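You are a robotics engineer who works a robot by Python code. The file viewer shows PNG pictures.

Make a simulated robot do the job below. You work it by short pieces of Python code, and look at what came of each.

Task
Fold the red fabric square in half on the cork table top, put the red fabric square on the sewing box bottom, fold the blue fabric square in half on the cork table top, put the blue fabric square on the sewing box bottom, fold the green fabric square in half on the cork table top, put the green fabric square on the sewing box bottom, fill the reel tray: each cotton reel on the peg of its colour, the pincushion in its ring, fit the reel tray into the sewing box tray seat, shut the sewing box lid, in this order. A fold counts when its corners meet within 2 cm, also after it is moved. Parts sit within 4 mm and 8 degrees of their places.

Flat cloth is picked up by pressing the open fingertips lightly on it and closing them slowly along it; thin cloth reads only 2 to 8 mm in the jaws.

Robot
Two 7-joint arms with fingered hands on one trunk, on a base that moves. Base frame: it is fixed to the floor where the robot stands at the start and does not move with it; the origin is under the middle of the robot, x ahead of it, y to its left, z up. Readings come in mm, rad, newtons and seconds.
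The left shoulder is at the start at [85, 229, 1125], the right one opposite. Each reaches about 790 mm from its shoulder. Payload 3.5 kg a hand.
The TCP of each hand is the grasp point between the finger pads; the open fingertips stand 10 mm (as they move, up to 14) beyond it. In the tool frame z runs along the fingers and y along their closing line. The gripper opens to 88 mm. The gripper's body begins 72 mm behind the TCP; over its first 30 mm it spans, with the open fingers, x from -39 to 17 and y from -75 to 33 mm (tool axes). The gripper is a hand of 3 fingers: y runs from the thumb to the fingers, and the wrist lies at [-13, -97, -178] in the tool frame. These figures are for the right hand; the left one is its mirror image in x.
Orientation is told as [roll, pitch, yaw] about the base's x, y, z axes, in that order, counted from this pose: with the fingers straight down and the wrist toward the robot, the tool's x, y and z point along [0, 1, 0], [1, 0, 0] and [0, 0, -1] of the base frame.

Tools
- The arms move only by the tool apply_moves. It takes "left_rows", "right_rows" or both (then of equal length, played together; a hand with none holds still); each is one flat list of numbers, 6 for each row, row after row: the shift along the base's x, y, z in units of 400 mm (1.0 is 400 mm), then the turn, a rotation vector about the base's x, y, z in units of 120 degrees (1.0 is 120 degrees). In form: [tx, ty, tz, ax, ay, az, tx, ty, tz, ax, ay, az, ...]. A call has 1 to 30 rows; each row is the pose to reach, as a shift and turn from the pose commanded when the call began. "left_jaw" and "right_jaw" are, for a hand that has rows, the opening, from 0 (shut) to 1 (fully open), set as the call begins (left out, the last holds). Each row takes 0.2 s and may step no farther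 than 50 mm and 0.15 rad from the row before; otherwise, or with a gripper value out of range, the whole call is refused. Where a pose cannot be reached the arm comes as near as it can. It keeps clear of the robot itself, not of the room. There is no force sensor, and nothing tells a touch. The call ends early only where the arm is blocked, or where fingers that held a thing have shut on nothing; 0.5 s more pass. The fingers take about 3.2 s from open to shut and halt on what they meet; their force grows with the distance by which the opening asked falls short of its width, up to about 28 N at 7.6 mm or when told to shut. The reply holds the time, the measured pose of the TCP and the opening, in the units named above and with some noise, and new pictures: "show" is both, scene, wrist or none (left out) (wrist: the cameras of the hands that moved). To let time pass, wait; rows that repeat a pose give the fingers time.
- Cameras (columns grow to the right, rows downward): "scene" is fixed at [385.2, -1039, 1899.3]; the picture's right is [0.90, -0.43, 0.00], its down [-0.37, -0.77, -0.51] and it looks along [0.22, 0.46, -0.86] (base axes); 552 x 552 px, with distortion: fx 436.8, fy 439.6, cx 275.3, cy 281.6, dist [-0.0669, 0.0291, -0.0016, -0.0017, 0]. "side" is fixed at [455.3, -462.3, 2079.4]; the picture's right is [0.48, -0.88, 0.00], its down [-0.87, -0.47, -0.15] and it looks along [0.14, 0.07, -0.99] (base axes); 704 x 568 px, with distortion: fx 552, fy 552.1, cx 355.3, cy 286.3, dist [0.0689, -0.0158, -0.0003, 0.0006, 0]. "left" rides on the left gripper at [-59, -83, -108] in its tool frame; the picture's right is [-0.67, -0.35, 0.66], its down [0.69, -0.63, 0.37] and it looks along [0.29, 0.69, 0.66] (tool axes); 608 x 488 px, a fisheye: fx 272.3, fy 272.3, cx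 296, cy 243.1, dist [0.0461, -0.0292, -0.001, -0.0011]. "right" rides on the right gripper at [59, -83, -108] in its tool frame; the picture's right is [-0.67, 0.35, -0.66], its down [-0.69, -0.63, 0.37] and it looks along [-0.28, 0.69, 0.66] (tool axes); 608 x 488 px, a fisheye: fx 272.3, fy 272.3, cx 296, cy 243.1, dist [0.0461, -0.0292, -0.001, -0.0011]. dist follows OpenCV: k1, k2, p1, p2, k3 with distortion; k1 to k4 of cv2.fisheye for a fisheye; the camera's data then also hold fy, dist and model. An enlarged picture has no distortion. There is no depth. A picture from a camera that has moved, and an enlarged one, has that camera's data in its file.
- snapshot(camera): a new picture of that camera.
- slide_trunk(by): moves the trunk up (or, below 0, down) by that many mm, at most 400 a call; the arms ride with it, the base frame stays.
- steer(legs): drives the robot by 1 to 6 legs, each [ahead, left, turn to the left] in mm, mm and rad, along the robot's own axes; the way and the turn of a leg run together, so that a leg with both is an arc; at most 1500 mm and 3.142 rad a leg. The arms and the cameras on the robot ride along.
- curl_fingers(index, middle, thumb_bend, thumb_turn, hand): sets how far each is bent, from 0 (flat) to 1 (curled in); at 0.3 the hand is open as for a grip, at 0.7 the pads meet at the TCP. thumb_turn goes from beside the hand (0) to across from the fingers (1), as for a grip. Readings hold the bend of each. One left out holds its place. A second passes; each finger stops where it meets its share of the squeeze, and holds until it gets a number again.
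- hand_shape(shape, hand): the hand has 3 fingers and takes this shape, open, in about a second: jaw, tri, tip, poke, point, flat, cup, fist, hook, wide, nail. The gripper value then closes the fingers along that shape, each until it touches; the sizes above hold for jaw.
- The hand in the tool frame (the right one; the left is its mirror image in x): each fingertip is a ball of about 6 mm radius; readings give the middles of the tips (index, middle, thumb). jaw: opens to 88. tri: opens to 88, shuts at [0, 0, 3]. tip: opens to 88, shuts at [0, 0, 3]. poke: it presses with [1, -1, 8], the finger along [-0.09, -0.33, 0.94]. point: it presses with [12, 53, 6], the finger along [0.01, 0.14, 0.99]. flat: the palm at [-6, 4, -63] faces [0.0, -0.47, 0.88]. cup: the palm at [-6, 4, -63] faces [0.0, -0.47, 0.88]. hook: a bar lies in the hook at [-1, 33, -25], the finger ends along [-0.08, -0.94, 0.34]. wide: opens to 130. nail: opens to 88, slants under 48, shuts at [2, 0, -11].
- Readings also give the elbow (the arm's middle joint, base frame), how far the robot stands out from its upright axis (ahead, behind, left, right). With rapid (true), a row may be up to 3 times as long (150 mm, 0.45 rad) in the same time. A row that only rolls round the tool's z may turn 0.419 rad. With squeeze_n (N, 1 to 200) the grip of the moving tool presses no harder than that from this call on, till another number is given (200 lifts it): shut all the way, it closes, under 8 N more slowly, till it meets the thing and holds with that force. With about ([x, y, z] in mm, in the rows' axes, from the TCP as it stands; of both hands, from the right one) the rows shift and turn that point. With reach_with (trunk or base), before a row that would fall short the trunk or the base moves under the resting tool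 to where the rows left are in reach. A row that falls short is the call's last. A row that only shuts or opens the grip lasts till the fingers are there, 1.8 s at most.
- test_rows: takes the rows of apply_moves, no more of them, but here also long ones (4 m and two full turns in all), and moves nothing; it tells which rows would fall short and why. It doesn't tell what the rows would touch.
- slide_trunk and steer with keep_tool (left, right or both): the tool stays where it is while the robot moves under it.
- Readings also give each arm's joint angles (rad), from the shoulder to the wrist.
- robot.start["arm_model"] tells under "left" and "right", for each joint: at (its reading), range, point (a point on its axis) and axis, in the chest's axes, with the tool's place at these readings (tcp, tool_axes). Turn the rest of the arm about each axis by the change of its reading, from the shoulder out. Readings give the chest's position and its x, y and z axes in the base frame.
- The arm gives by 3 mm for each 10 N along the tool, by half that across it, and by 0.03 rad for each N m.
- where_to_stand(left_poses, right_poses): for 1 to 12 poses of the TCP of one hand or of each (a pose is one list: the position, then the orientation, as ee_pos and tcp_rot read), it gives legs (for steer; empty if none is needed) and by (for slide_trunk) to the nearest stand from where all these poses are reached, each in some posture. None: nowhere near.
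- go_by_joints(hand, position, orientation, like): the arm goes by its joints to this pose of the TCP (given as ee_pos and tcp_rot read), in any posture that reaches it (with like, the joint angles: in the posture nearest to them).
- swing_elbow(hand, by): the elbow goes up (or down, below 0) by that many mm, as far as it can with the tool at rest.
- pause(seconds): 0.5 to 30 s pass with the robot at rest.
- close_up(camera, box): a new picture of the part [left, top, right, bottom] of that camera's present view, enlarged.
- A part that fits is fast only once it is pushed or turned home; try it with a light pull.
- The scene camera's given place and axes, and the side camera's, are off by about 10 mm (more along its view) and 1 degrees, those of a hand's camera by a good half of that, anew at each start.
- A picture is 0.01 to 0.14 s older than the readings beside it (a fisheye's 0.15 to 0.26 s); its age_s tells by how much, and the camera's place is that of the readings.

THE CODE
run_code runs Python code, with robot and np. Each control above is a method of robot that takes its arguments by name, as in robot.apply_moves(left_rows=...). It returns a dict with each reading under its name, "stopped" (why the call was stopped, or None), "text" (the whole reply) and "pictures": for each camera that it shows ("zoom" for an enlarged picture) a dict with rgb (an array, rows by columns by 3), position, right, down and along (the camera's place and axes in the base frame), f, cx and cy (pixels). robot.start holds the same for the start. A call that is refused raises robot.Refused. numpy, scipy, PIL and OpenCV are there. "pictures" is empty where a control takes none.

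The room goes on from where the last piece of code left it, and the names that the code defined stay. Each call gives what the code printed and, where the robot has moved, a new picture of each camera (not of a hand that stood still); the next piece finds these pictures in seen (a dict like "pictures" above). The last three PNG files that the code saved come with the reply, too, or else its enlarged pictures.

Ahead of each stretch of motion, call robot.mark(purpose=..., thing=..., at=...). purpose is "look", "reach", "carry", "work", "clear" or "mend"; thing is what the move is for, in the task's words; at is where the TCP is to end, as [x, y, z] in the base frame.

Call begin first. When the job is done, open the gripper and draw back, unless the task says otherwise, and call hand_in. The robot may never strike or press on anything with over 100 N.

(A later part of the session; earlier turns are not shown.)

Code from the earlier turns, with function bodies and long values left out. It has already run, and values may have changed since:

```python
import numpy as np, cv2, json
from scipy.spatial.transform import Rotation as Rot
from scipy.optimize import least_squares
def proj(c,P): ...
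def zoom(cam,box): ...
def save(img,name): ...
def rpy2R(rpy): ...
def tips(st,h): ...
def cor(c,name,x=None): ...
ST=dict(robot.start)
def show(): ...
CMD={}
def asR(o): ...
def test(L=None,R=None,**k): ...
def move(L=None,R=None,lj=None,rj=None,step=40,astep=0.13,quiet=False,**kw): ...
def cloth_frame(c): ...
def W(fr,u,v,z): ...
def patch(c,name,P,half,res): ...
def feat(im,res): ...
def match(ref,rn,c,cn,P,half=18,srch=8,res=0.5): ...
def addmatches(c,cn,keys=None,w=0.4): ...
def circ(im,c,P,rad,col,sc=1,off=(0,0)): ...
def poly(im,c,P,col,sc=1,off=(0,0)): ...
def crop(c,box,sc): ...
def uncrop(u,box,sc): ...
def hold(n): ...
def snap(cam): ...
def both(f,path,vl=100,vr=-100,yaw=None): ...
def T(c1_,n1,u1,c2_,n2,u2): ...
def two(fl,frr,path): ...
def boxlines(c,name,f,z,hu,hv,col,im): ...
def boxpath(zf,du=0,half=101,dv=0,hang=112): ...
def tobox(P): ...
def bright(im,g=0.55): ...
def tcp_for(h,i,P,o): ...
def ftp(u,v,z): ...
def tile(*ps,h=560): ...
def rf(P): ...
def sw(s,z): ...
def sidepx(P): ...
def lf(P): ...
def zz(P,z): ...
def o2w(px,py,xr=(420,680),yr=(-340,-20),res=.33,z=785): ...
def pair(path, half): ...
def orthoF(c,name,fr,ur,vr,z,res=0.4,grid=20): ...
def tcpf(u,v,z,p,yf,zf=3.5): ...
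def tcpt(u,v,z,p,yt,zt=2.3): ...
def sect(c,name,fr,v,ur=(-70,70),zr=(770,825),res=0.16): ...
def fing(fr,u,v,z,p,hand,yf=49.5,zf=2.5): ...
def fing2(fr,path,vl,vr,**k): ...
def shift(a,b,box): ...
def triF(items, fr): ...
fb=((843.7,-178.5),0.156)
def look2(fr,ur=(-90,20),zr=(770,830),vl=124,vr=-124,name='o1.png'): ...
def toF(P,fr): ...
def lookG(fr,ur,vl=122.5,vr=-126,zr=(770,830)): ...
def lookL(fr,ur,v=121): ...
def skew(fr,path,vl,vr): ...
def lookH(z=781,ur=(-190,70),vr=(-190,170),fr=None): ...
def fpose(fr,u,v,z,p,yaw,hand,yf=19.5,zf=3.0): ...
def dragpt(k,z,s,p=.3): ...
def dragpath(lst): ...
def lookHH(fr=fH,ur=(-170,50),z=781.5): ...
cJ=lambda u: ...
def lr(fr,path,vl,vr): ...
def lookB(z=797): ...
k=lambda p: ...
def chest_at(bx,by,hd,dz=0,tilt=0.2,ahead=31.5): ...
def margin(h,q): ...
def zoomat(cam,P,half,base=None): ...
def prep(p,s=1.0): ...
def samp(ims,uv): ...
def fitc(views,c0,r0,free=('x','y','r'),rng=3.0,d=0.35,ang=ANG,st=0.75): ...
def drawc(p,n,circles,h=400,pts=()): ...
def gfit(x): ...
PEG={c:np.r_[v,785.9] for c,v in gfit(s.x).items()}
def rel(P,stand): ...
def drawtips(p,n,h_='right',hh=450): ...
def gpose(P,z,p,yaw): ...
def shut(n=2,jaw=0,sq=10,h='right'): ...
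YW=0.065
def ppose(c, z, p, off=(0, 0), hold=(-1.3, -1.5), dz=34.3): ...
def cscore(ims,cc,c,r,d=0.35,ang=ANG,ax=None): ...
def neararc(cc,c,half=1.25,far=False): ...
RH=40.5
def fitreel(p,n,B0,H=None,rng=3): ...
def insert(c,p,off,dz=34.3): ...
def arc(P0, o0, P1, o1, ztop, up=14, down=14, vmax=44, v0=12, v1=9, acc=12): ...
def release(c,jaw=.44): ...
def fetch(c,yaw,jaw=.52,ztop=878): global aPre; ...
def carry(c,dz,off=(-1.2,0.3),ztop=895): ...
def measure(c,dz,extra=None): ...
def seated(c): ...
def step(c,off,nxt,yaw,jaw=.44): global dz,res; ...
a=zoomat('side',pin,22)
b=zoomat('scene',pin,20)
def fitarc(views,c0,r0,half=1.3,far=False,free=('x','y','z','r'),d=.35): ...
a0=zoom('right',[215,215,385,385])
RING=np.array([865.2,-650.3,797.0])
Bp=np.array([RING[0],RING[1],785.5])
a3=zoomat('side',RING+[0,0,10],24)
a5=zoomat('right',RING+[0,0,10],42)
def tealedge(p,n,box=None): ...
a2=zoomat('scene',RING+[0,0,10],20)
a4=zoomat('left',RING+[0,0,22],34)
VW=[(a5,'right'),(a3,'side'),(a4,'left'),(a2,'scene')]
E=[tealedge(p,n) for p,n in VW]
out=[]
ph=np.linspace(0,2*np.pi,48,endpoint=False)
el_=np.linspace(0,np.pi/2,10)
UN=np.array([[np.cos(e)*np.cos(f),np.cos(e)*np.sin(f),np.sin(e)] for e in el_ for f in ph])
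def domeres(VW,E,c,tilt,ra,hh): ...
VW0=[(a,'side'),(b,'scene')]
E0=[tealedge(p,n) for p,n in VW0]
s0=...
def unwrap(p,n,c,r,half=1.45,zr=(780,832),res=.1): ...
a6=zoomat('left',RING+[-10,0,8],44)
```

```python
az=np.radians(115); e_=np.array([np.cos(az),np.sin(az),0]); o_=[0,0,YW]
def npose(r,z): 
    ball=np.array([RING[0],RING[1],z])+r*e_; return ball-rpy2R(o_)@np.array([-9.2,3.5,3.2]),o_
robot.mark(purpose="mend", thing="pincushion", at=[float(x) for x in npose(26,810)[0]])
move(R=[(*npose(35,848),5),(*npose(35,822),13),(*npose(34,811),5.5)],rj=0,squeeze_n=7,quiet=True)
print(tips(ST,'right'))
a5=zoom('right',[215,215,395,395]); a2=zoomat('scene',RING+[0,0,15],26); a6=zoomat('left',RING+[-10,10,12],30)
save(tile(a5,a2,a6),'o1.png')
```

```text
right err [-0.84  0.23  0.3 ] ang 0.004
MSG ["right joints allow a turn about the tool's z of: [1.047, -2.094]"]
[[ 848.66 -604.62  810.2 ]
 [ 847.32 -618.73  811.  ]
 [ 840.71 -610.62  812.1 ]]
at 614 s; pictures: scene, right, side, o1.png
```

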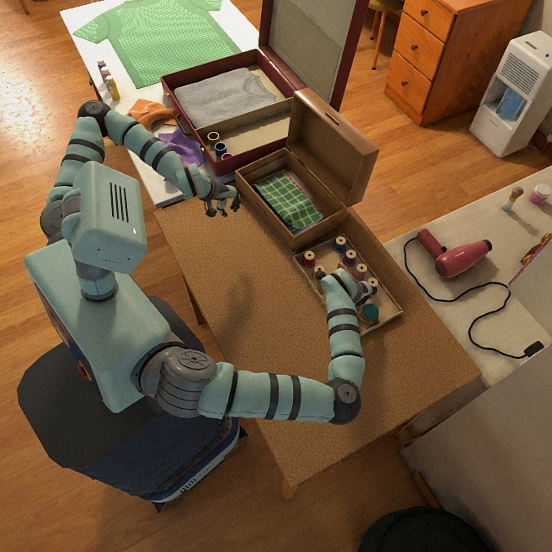

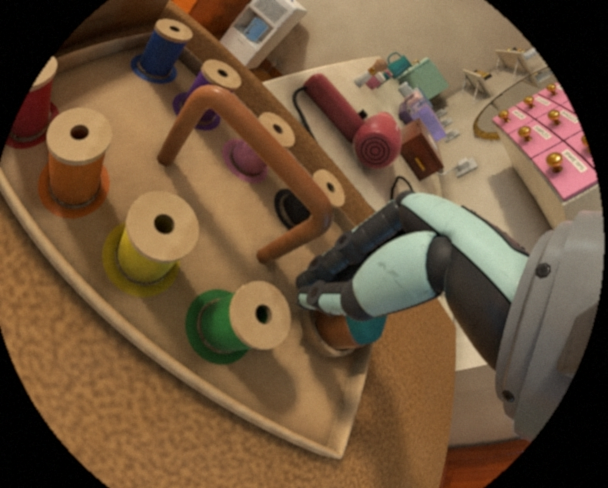

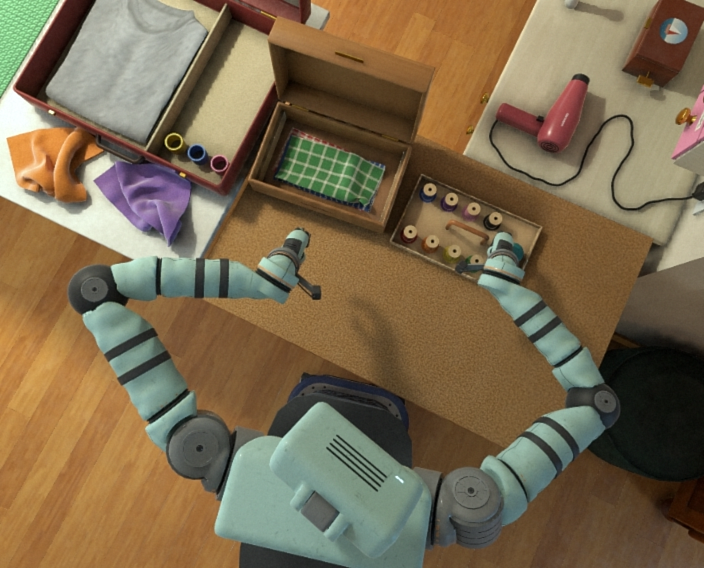

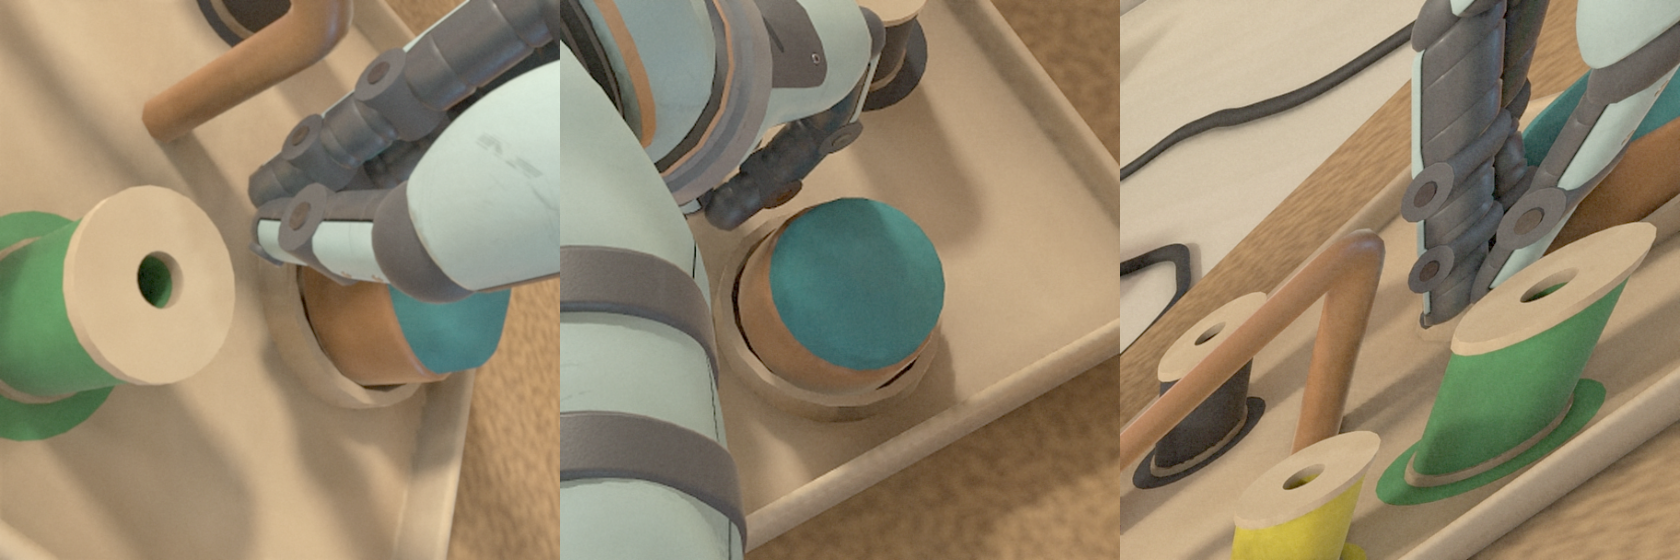

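```python
P0=CMD['right'][0].copy()
move(R=[(P0+[19,0,-1.5],None,7),(P0+[19.5,-3,-2],None,3),(P0+[20,-6.8,-2],None,1.3)],quiet=True)
print(tips(ST,'right'))
a5=zoom('right',[215,215,395,395]); a2=zoomat('scene',RING+[0,0,15],26); a6=zoomat('left',RING+[-10,10,12],30)
save(tile(a5,a2,a6),'o1.png')
```

```text
right err [-0.74  1.23  0.7 ] ang 0.004
MSG ["right joints allow a turn about the tool's z of: [1.222, -1.92]"]
[[ 868.76 -610.41  808.61]
 [ 867.42 -624.52  809.38]
 [ 860.81 -616.41  810.5 ]]
at 616 s; pictures: scene, right, side, o1.png
```

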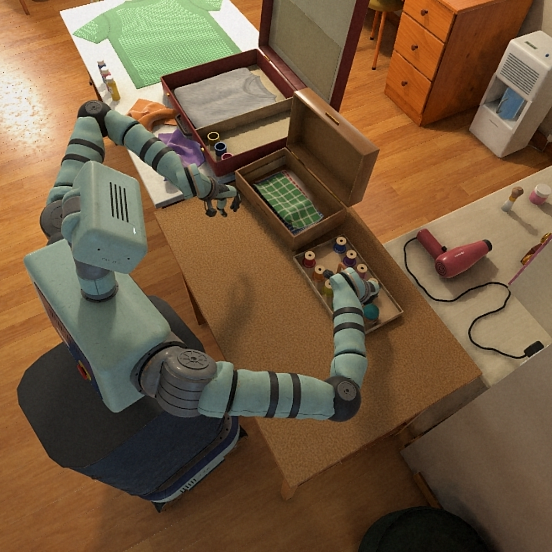

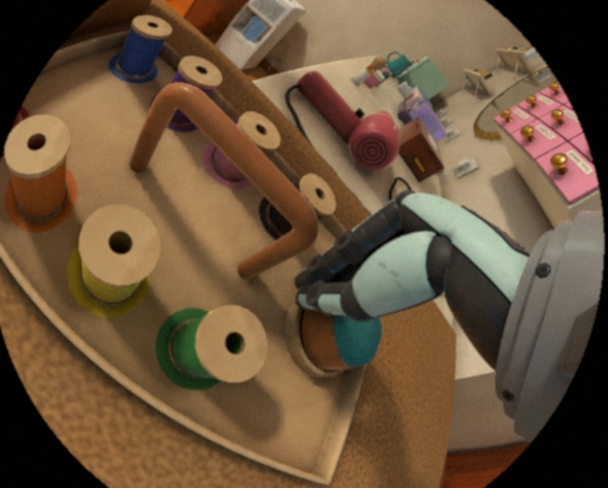

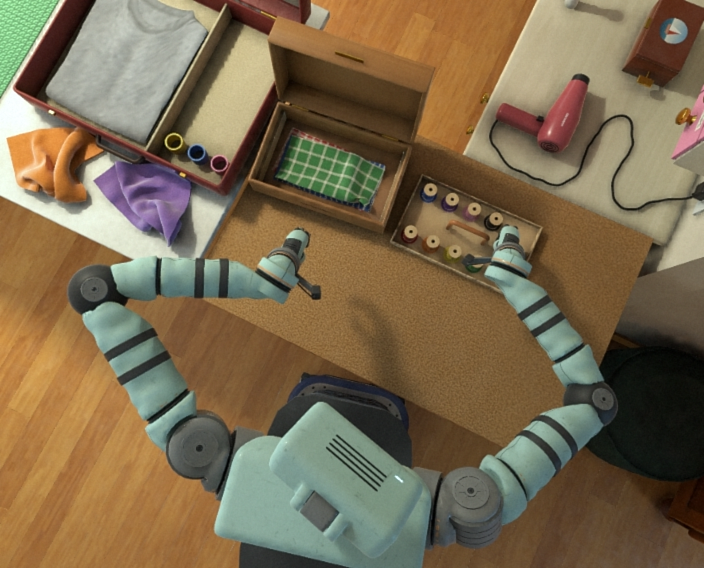

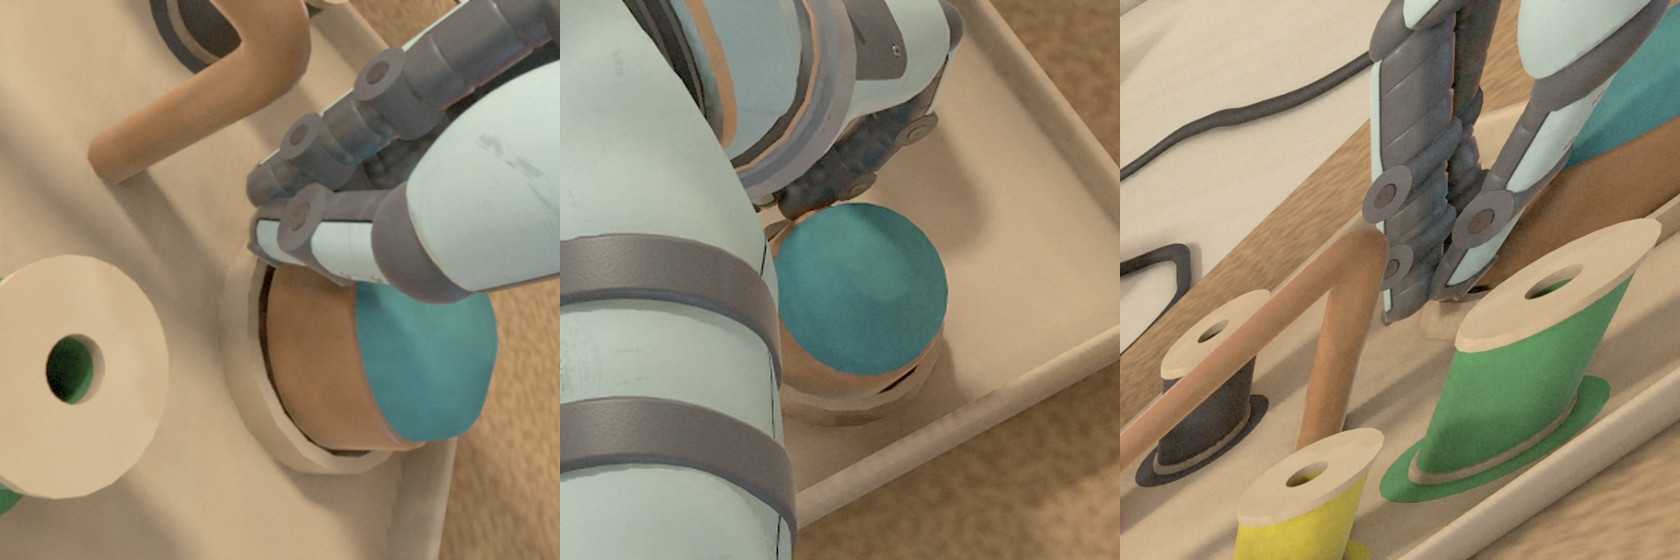

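```python
P0=CMD['right'][0].copy()
tz=np.radians(-65); TAU=np.radians(13)
def tiltR(tau,az_=None):
    az_=tz if az_ is None else az_
    return Rot.from_rotvec(tau*np.array([-np.sin(az_),np.cos(az_),0])).as_matrix()
YG=0.40
Rg=tiltR(TAU)@rpy2R([0,0,YG]); ax=tiltR(TAU)@np.array([0,0,1.]); print(ax)
Bc=np.array([864.8,-650.0,790.6])
Pg=Bc+ax*22-Rg@np.array([-1.5,-1.0,3.0])
robot.mark(purpose="mend", thing="pincushion", at=[float(x) for x in Pg])
pth=[(P0+[0,4,8],None,9),(P0+[0,2,38],None,15),(Pg+ax*46,Rg,6)]
r=test(R=pth+[(Pg,Rg,20)])
if 'every row' in r['text']:
    move(R=pth,rj=.72,quiet=True); show()
    a5=zoomat('right',RING+[0,0,12],52); a2=zoomat('scene',RING+[0,0,12],22); a6=zoomat('left',RING+[-10,10,12],36); a3=zoomat('side',RING+[0,0,10],24)
    save(tile(a5,a2,a6,h=520),'o1.png')
```

```text
[ 0.1  -0.2   0.97]
16 rows: every row is in reach
right fingertips at the last pose, as now bent (base frame): [[868.0, -647.0, 812.0], [871.0, -660.0, 810.0], [863.0, -655.0, 813.0]]
right err [-0.2  -0.06 -0.01] ang 0.003
MSG ["right joints allow a turn about the tool's z of: [2.269, -1.396]"]
left [620.0, -238.7, 914.8] [0.0, -0.002, 0.288] open 19.9 q [ 1.73  1.25 -1.55  2.25  1.35 -1.44  1.99] el [360.0, -28.0, 1173.0] tips [[-4.7, 15.5, 3.5], [9.1, 15.6, 2.7], [0.4, -17.2, 1.5]]
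right [871.7, -662.8, 860.1] [0.227, 0.01, 0.398] open 65.4 q [ 1.03  1.23 -0.85  1.53  1.61 -0.99  0.74] el [576.0, -927.0, 1055.0] tips [[4.5, 37.7, 3.0], [-8.5, 37.9, 2.5], [-0.1, -39.5, 3.0]]
t 619.4 base [191.0, -538.1, 0.281] chest [224.6, -528.5, 1103.4] [ 0.94  0.27 -0.2 ] [-182.0, 272.0]
at 619 s; pictures: scene, right, side, o1.png
```

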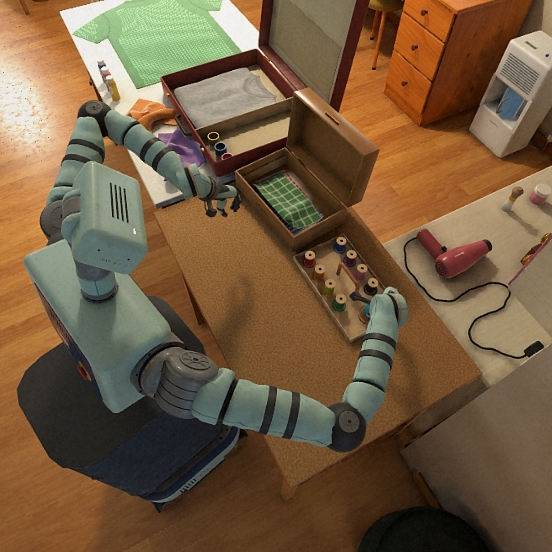

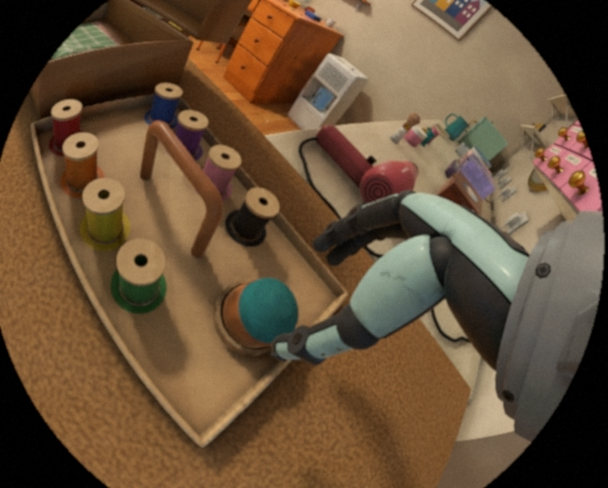

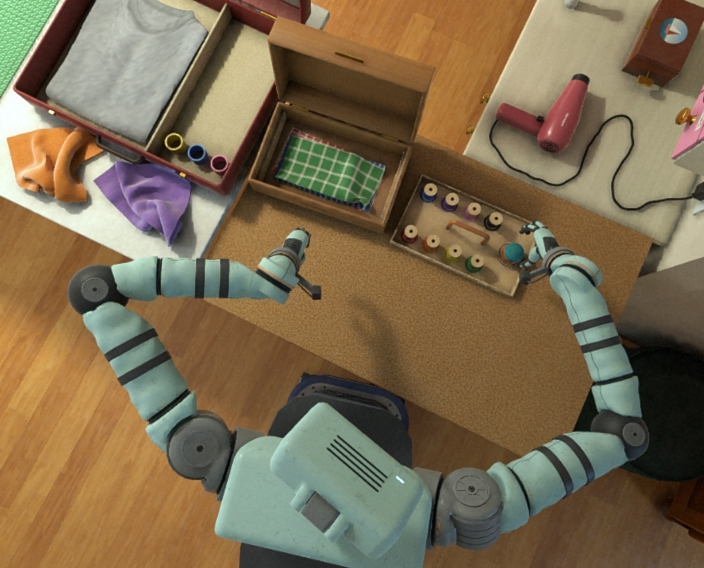

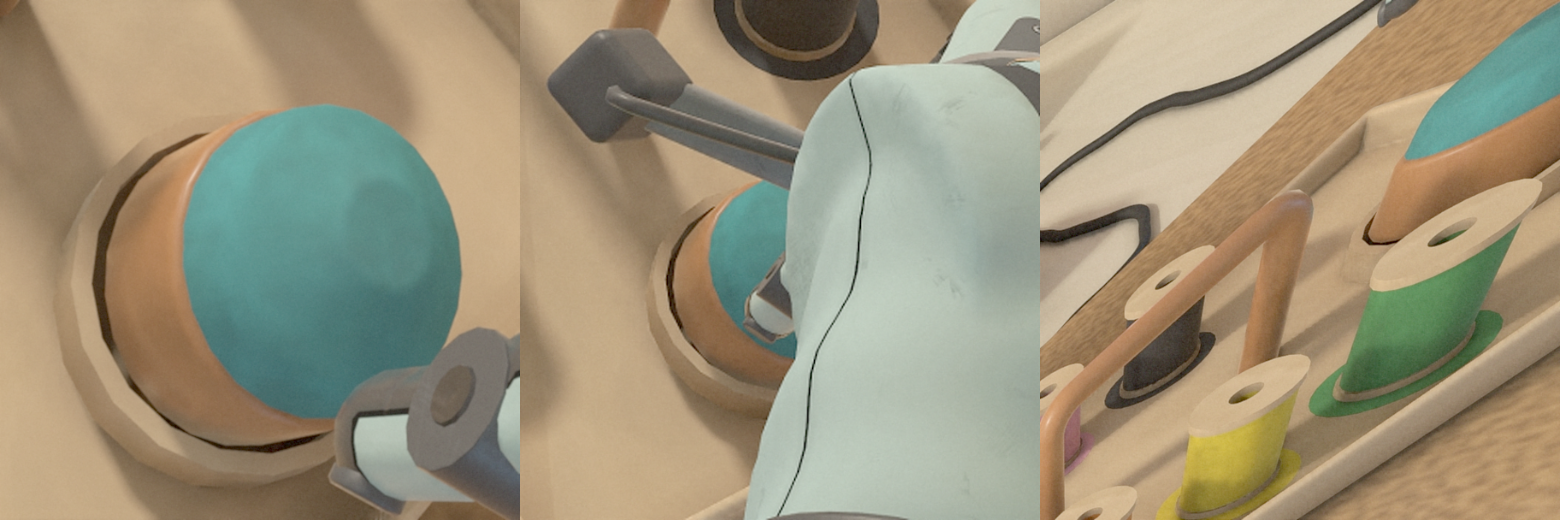

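```python
VW=[(a5,'right'),(a3,'side')]; E=[tealedge(p,n) for p,n in VW]
rv=Rot.from_matrix(tiltR(TAU)).as_rotvec()
for sel in ([0],[1],[0,1]):
    V2=[VW[i] for i in sel]; E2=[E[i] for i in sel]
    zf=len(sel)==2
    s1=least_squares(lambda x:domeres(V2,E2,np.r_[x[:2],x[2] if zf else 814.8],rv[:2],22.8,23.4),[866,-655,814.8],diff_step=1e-4,loss='soft_l1',f_scale=.3)
    print(sel,np.round(s1.x,1),'bottom',np.round(np.r_[s1.x[:2],s1.x[2] if zf else 814.8]-ax*24.8,1),round(np.std(s1.fun),2))
out=[]
for p,n in ((a5,'right'),(a3,'side'),(a2,'scene')):
    cc=cor(p,n); ims=prep(p); ang=np.radians(np.linspace(105,225,60))
    def f(x,d): 
        c=RING+[x[0],x[1],0]; return -(cscore(ims,cc,c,26.1,d,ang)+.5*cscore(ims,cc,c,29.3,d,ang))
    g=np.arange(-3.5,3.6,.35); best=min((f([u_,v_],.3),u_,v_) for u_ in g for v_ in g); print(n,np.round(best,2))
    c=RING+[best[1],best[2],0]
    im=drawc(p,n,[(c,26.1),(c,29.3)],600); out.append(im)
save(np.hstack(out),'o1.png')
for c in ('green','black','yellow','red','blue'):
    p=zoomat('side',PEG[c]+[0,0,RH],16); t,_,s_=fitc([(p,'side')],PEG[c]+[0,0,RH],15,free=('x','y'),rng=3,d=.4,st=.5); print(c,np.round(t-PEG[c],1))
```

```text
[0] [ 865.7 -656.1  814.8] bottom [ 863.3 -651.   790.6] 0.64
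[1] [ 865.7 -654.5  814.8] bottom [ 863.3 -649.4  790.6] 0.17
[0, 1] [ 867.8 -655.5  810. ] bottom [ 865.4 -650.4  785.9] 0.43
right [-1.54 -0.35 -2.45]
side [-1.54 -0.7  -1.05]
scene [-1.35 -0.35 -1.05]
green [-0.3 -0.8 40.5]
black [-1.9 -1.5 40.5]
yellow [ 0.5 -1.1 40.5]
red [ 0.7 -1.3 40.5]
blue [ 0.7 -2.3 40.5]
at 619 s; pictures: o1.png
```

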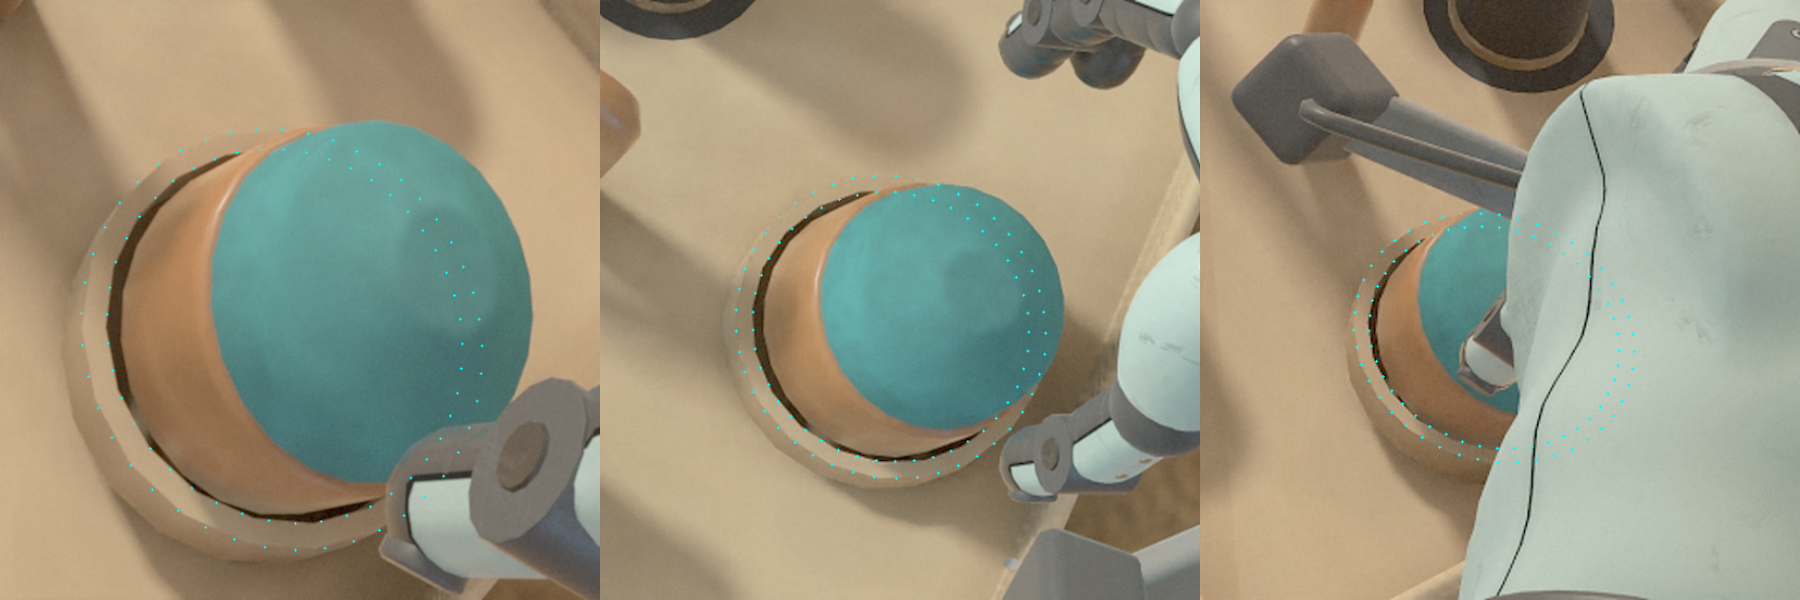

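```python
Bc=np.array([863.3,-649.7,790.6]); RING=np.array([864.7,-651.5,797.0])
Pg=Bc+ax*22-Rg@np.array([-1.5,-1.3,3.0])
move(R=[(Pg+ax*12,Rg,17),(Pg,Rg,6)],quiet=True)
shut(1,0,10)
a0=zoom('right',[205,215,385,395])
def bpose(Bn,tau):
    D=tiltR(tau)@tiltR(TAU).T; return np.array(Bn)+D@(Pg-Bc),D@Rg
pth=[(*bpose([864.2,-650.9,793.0],np.radians(9)),1.6),(*bpose([864.9,-651.8,793.5],np.radians(4.5)),1.6),(*bpose([864.8,-651.7,791.5],0),1.6),(*bpose([864.8,-651.6,787.0],0),1.6)]
move(R=pth,quiet=True); print(ST['right_opening'],ST['right_fingertips'],tips(ST,'right'))
a5=zoom('right',[205,215,385,395]); a2=zoomat('scene',RING+[0,0,12],22); a6=zoomat('left',RING+[-10,10,12],36)
Bp=np.array([RING[0],RING[1],785.6])
save(np.hstack([tile(a0,h=460)]+[drawc(p,n,[(RING,26.2),(Bp+[0,0,24.5],23)],460) for p,n in ((a5,'right'),(a2,'scene'),(a6,'left'))]),'o1.png')
```

```text
Traceback (most recent call last):
  File "code252", line 4, in <module>
    move(R=[(Pg+ax*12,Rg,17),(Pg,Rg,6)],quiet=True)
    ~~~~^^^^^^^^^^^^^^^^^^^^^^^^^^^^^^^^^^^^^^^^^^^
  File "code14", line 36, in move
    o=plan(L,R,step,astep); n=len(next(iter(o.values())))
  File "code14", line 19, in plan
    tg[h]=(p,Rm); n=max(n,int(np.ceil(np.linalg.norm(p-cur[h][0])/s-1e-6)),int(np.ceil(ang(Rm,cur[h][1])/astep-1e-6)))
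                                                                                       ~~~^^^^^^^^^^^^^^
TypeError: 'numpy.ndarray' object is not callable
at 619 s; pictures: none, as the robot has not moved
```

```python
def ang(Ra,Rb): return float(np.linalg.norm(Rot.from_matrix(Ra@Rb.T).as_rotvec()))
move(R=[(Pg+ax*12,Rg,17),(Pg,Rg,6)],quiet=True)
shut(1,0,10)
a0=zoom('right',[205,215,385,395])
def bpose(Bn,tau):
    D=tiltR(tau)@tiltR(TAU).T; return np.array(Bn)+D@(Pg-Bc),D@Rg
pth=[(*bpose([864.2,-650.9,793.0],np.radians(9)),1.6),(*bpose([864.9,-651.8,793.5],np.radians(4.5)),1.6),(*bpose([864.8,-651.7,791.5],0),1.6),(*bpose([864.8,-651.6,787.0],0),1.6)]
if 36<ST['right_opening']<50:
    move(R=pth,quiet=True); print(ST['right_opening'],ST['right_fingertips'],tips(ST,'right'))
a5=zoom('right',[205,215,385,395]); a2=zoomat('scene',RING+[0,0,12],22); a6=zoomat('left',RING+[-10,10,12],36)
Bp=np.array([RING[0],RING[1],785.6])
save(np.hstack([tile(a0,h=460)]+[drawc(p,n,[(RING,26.2),(Bp+[0,0,24.5],23)],460) for p,n in ((a5,'right'),(a2,'scene'),(a6,'left'))]),'o1.png')
```

```text
right err [-0.21  0.14 -0.19] ang 0.006
MSG ["right joints allow a turn about the tool's z of: [2.269, -1.396]"]
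opening 40.3 [[5.1, 23.7, 3.1], [-10.2, 24.6, 3.4], [-0.9, -28.6, 1.9]] t 622.6
right err [-0.21  0.71  0.5 ] ang 0.005
MSG ["right joints allow a turn about the tool's z of: [1.571, -1.571]"]
39.5 [[5.3, 22.8, 2.4], [-8.9, 24.3, 3.1], [-0.9, -28.6, 1.9]] [[ 884.2  -635.31  810.18]
 [ 891.06 -647.83  809.46]
 [ 839.16 -660.86  810.51]]
at 624 s; pictures: scene, right, side, o1.png
```

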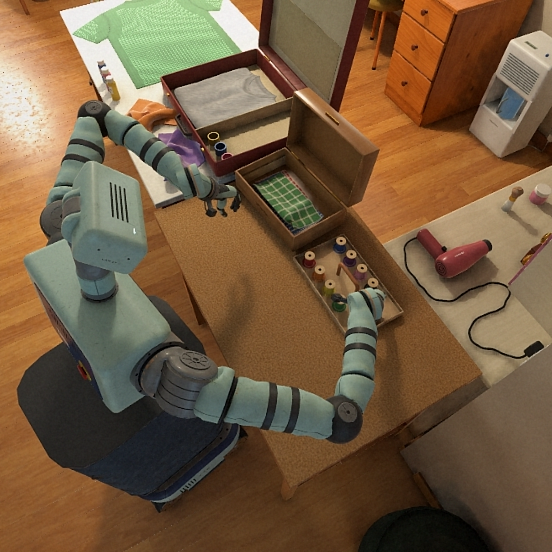

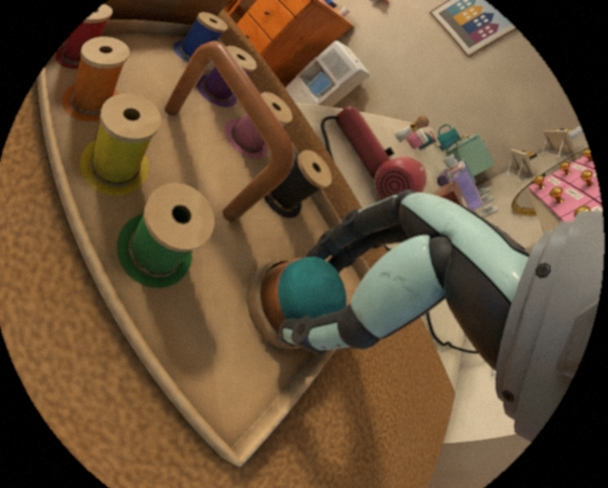

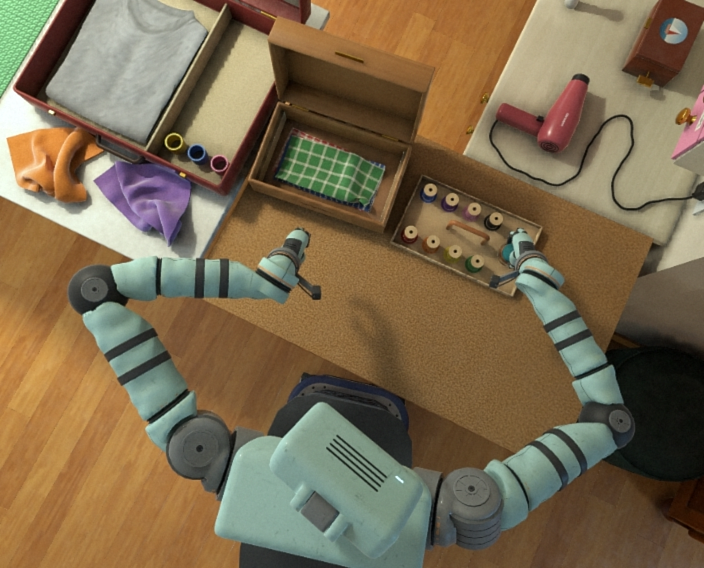

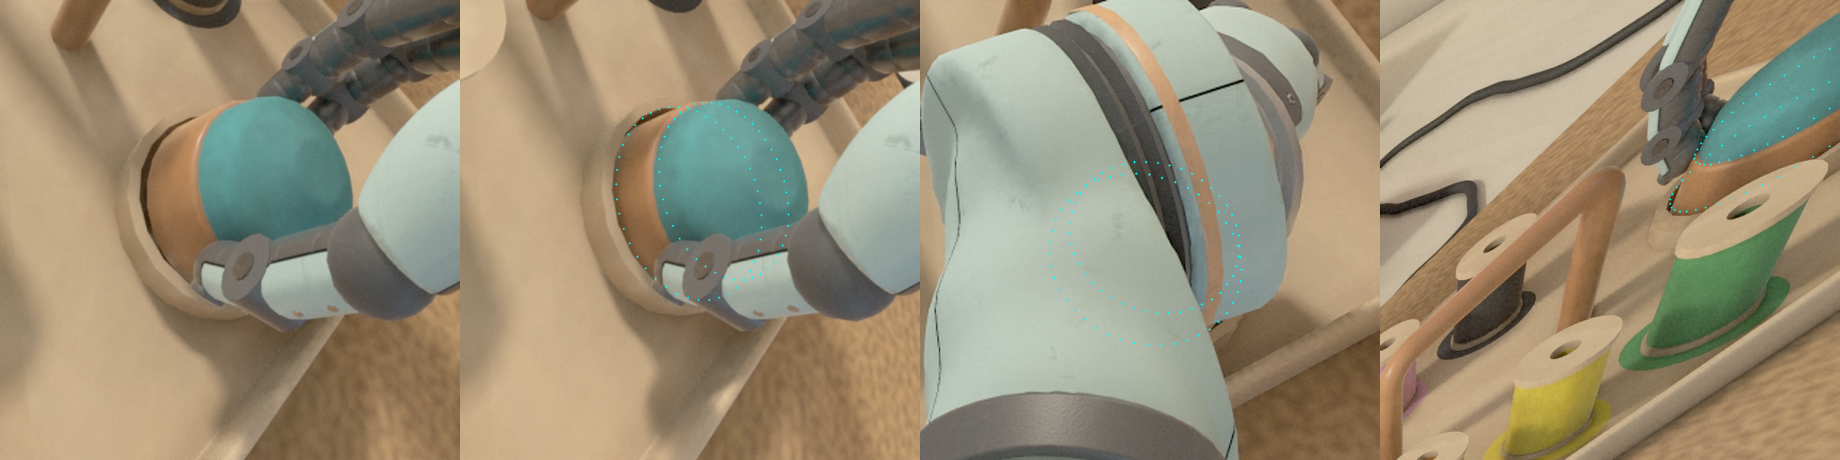

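```python
move(R=[(*bpose([864.8,-651.6,786.2],0),1.6)],quiet=True)
robot.mark(purpose="clear", thing="pincushion", at=[float(x) for x in CMD['right'][0]+[0,0,70]])
shut(1,.64)
bx,by,bh=ST['robot x, y, heading']; fr0=(np.array([bx,by]),bh)
SC=(188,-330,0.13)
HC=np.array([857.5,-539.0,838.0])
d=rel(HC,SC); P0=CMD['right'][0].copy(); PL=CMD['left'][0].copy(); PL1=W(fr0,440,225,975)
pth=dict(R=[(P0+[0,0,16],None,8),(P0+[0,0,50],None,20),(W(fr0,d[0],d[1],885),[0,0,bh+0.067-SC[2]],20)],
         L=[(PL+(PL1-PL)*.2,None,20),(PL+(PL1-PL)*.55,[0,.1,bh],20),(PL1,[0,.2,bh],20)])
r=test(**pth)
if 'every row' in r['text']:
    move(**pth,quiet=True)
    a5=zoomat('right',RING+[0,0,12],46); a3=zoomat('side',RING+[0,0,10],24); a6=zoomat('left',RING+[-10,10,12],36)
    save(np.hstack([drawc(p,n,[(RING,26.2),(Bp+[0,0,24.5],23)],520) for p,n in ((a5,'right'),(a3,'side'),(a6,'left'))]),'o1.png')
```

```text
right err [-0.51  0.31  1.4 ] ang 0.004
MSG ["right joints allow a turn about the tool's z of: [1.571, -1.571]"]
opening 55.9 [[6.0, 34.1, 3.5], [-9.5, 33.2, 3.1], [0.3, -35.3, 2.2]] t 626.4
7 rows: every row is in reach
left fingertips at the last pose, as now bent (base frame): [[568.0, -201.0, 969.0], [563.0, -187.0, 969.0], [535.0, -205.0, 976.0]]
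right fingertips at the last pose, as now bent (base frame): [[916.0, -631.0, 882.0], [919.0, -646.0, 882.0], [850.0, -652.0, 883.0]]
left err [ 0.05 -0.19  0.2 ] ang 0.004
right err [-0.65 -0.03 -0.3 ] ang 0.005
MSG ["left joints allow a turn about the tool's z of: [1.745, -1.745]", "right joints allow a turn about the tool's z of: [1.396, -1.745]"]
at 629 s; pictures: scene, right, left, side, o1.png
```

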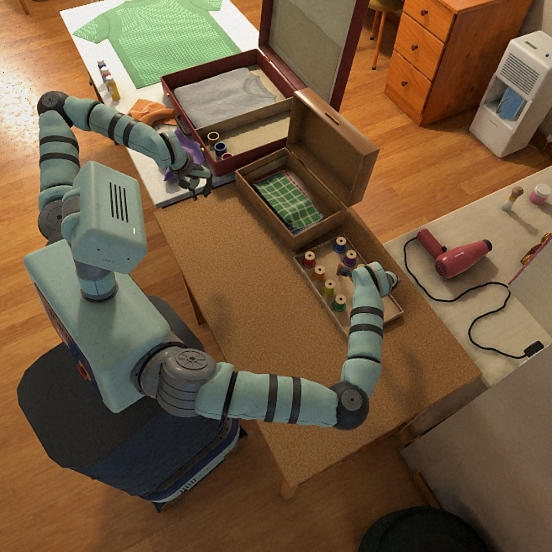

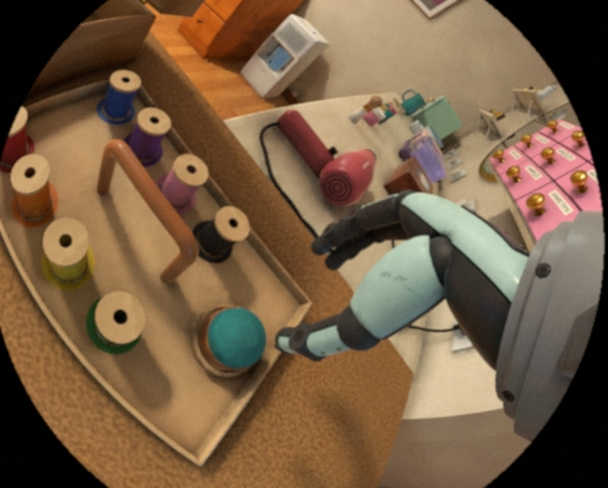

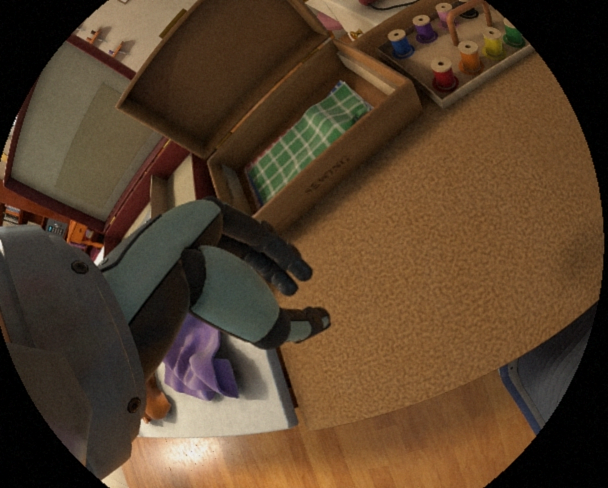

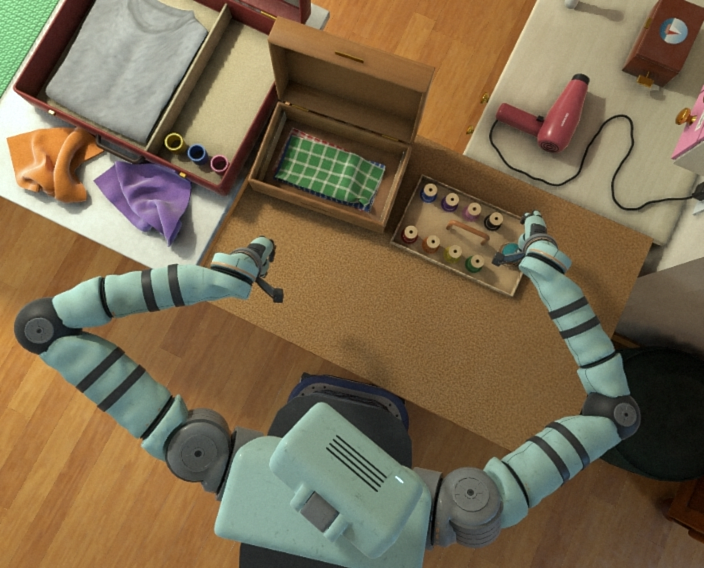

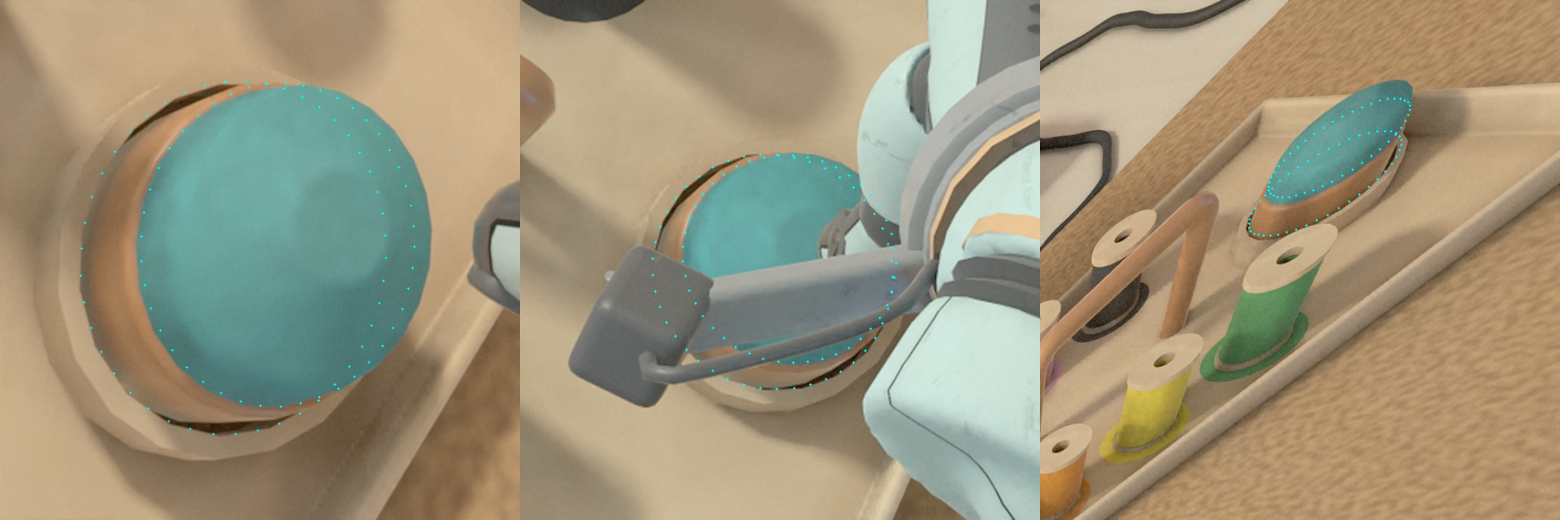

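```python
ftr=(np.array([857.9,-540.0]),0.066)
def corners(fr,hu,hv,z,cams=('side',),w=14,res=0.1,zh=12):
    rows=[]
    for cam in cams:
        base=snap(cam); row=[]
        for su,sv in ((1,1),(1,-1),(-1,1),(-1,-1)):
            p=zoomat(cam,W(fr,su*hu,sv*hv,z),zh,base)
            im=orthoF(p,cam,fr,(su*hu-w,su*hu+w),(sv*hv-w,sv*hv+w),z,res,grid=0)
            for k in range(-12,13,2):
                q=int(round((w-k)/res)); L_=9 if k%10==0 else 4
                cv2.line(im,(0,q),(L_,q),(0,255,255),1); cv2.line(im,(q,0),(q,L_),(0,255,255),1)
            m=int(w/res)
            for t in range(0,2*m,8): im[m,t:t+2]=(255,0,255); im[t:t+2,m]=(255,0,255)
            cv2.putText(im,'%s u%+d v%+d'%(cam,su,sv),(14,2*m-8),0,.45,(255,255,0),1); row.append(im[:2*m,:2*m])
        rows.append(np.hstack(row))
    return np.vstack(rows)
save(corners(ftr,92,156.5,795.6,('side','scene'),w=16,res=.085,zh=14),'o1.png')
save(corners(fb,95,158,848,('side','scene'),w=16,res=.085,zh=14),'o2.png')
h1=zoomat('right',W(ftr,0,0,822),85); h2=zoomat('left',W(ftr,0,0,822),40); h3=zoomat('side',W(ftr,0,0,822),30)
def sectv(p,n,fr,u,vr,zr,res=.16):
    return sect(p,n,(W(fr,u,0,0)[:2],fr[1]-np.pi/2),0,ur=(-vr[1],-vr[0]),zr=zr,res=res)
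save(np.hstack([sectv(h1,'right',ftr,0,(-60,60),(780,860),.2),sectv(h2,'left',ftr,0,(-60,60),(780,860),.2),orthoF(h3,'side',ftr,(-40,40),(-60,60),838,.2,grid=10)]),'o3.png')
```

```text
at 629 s; pictures: o1.png, o2.png, o3.png
```

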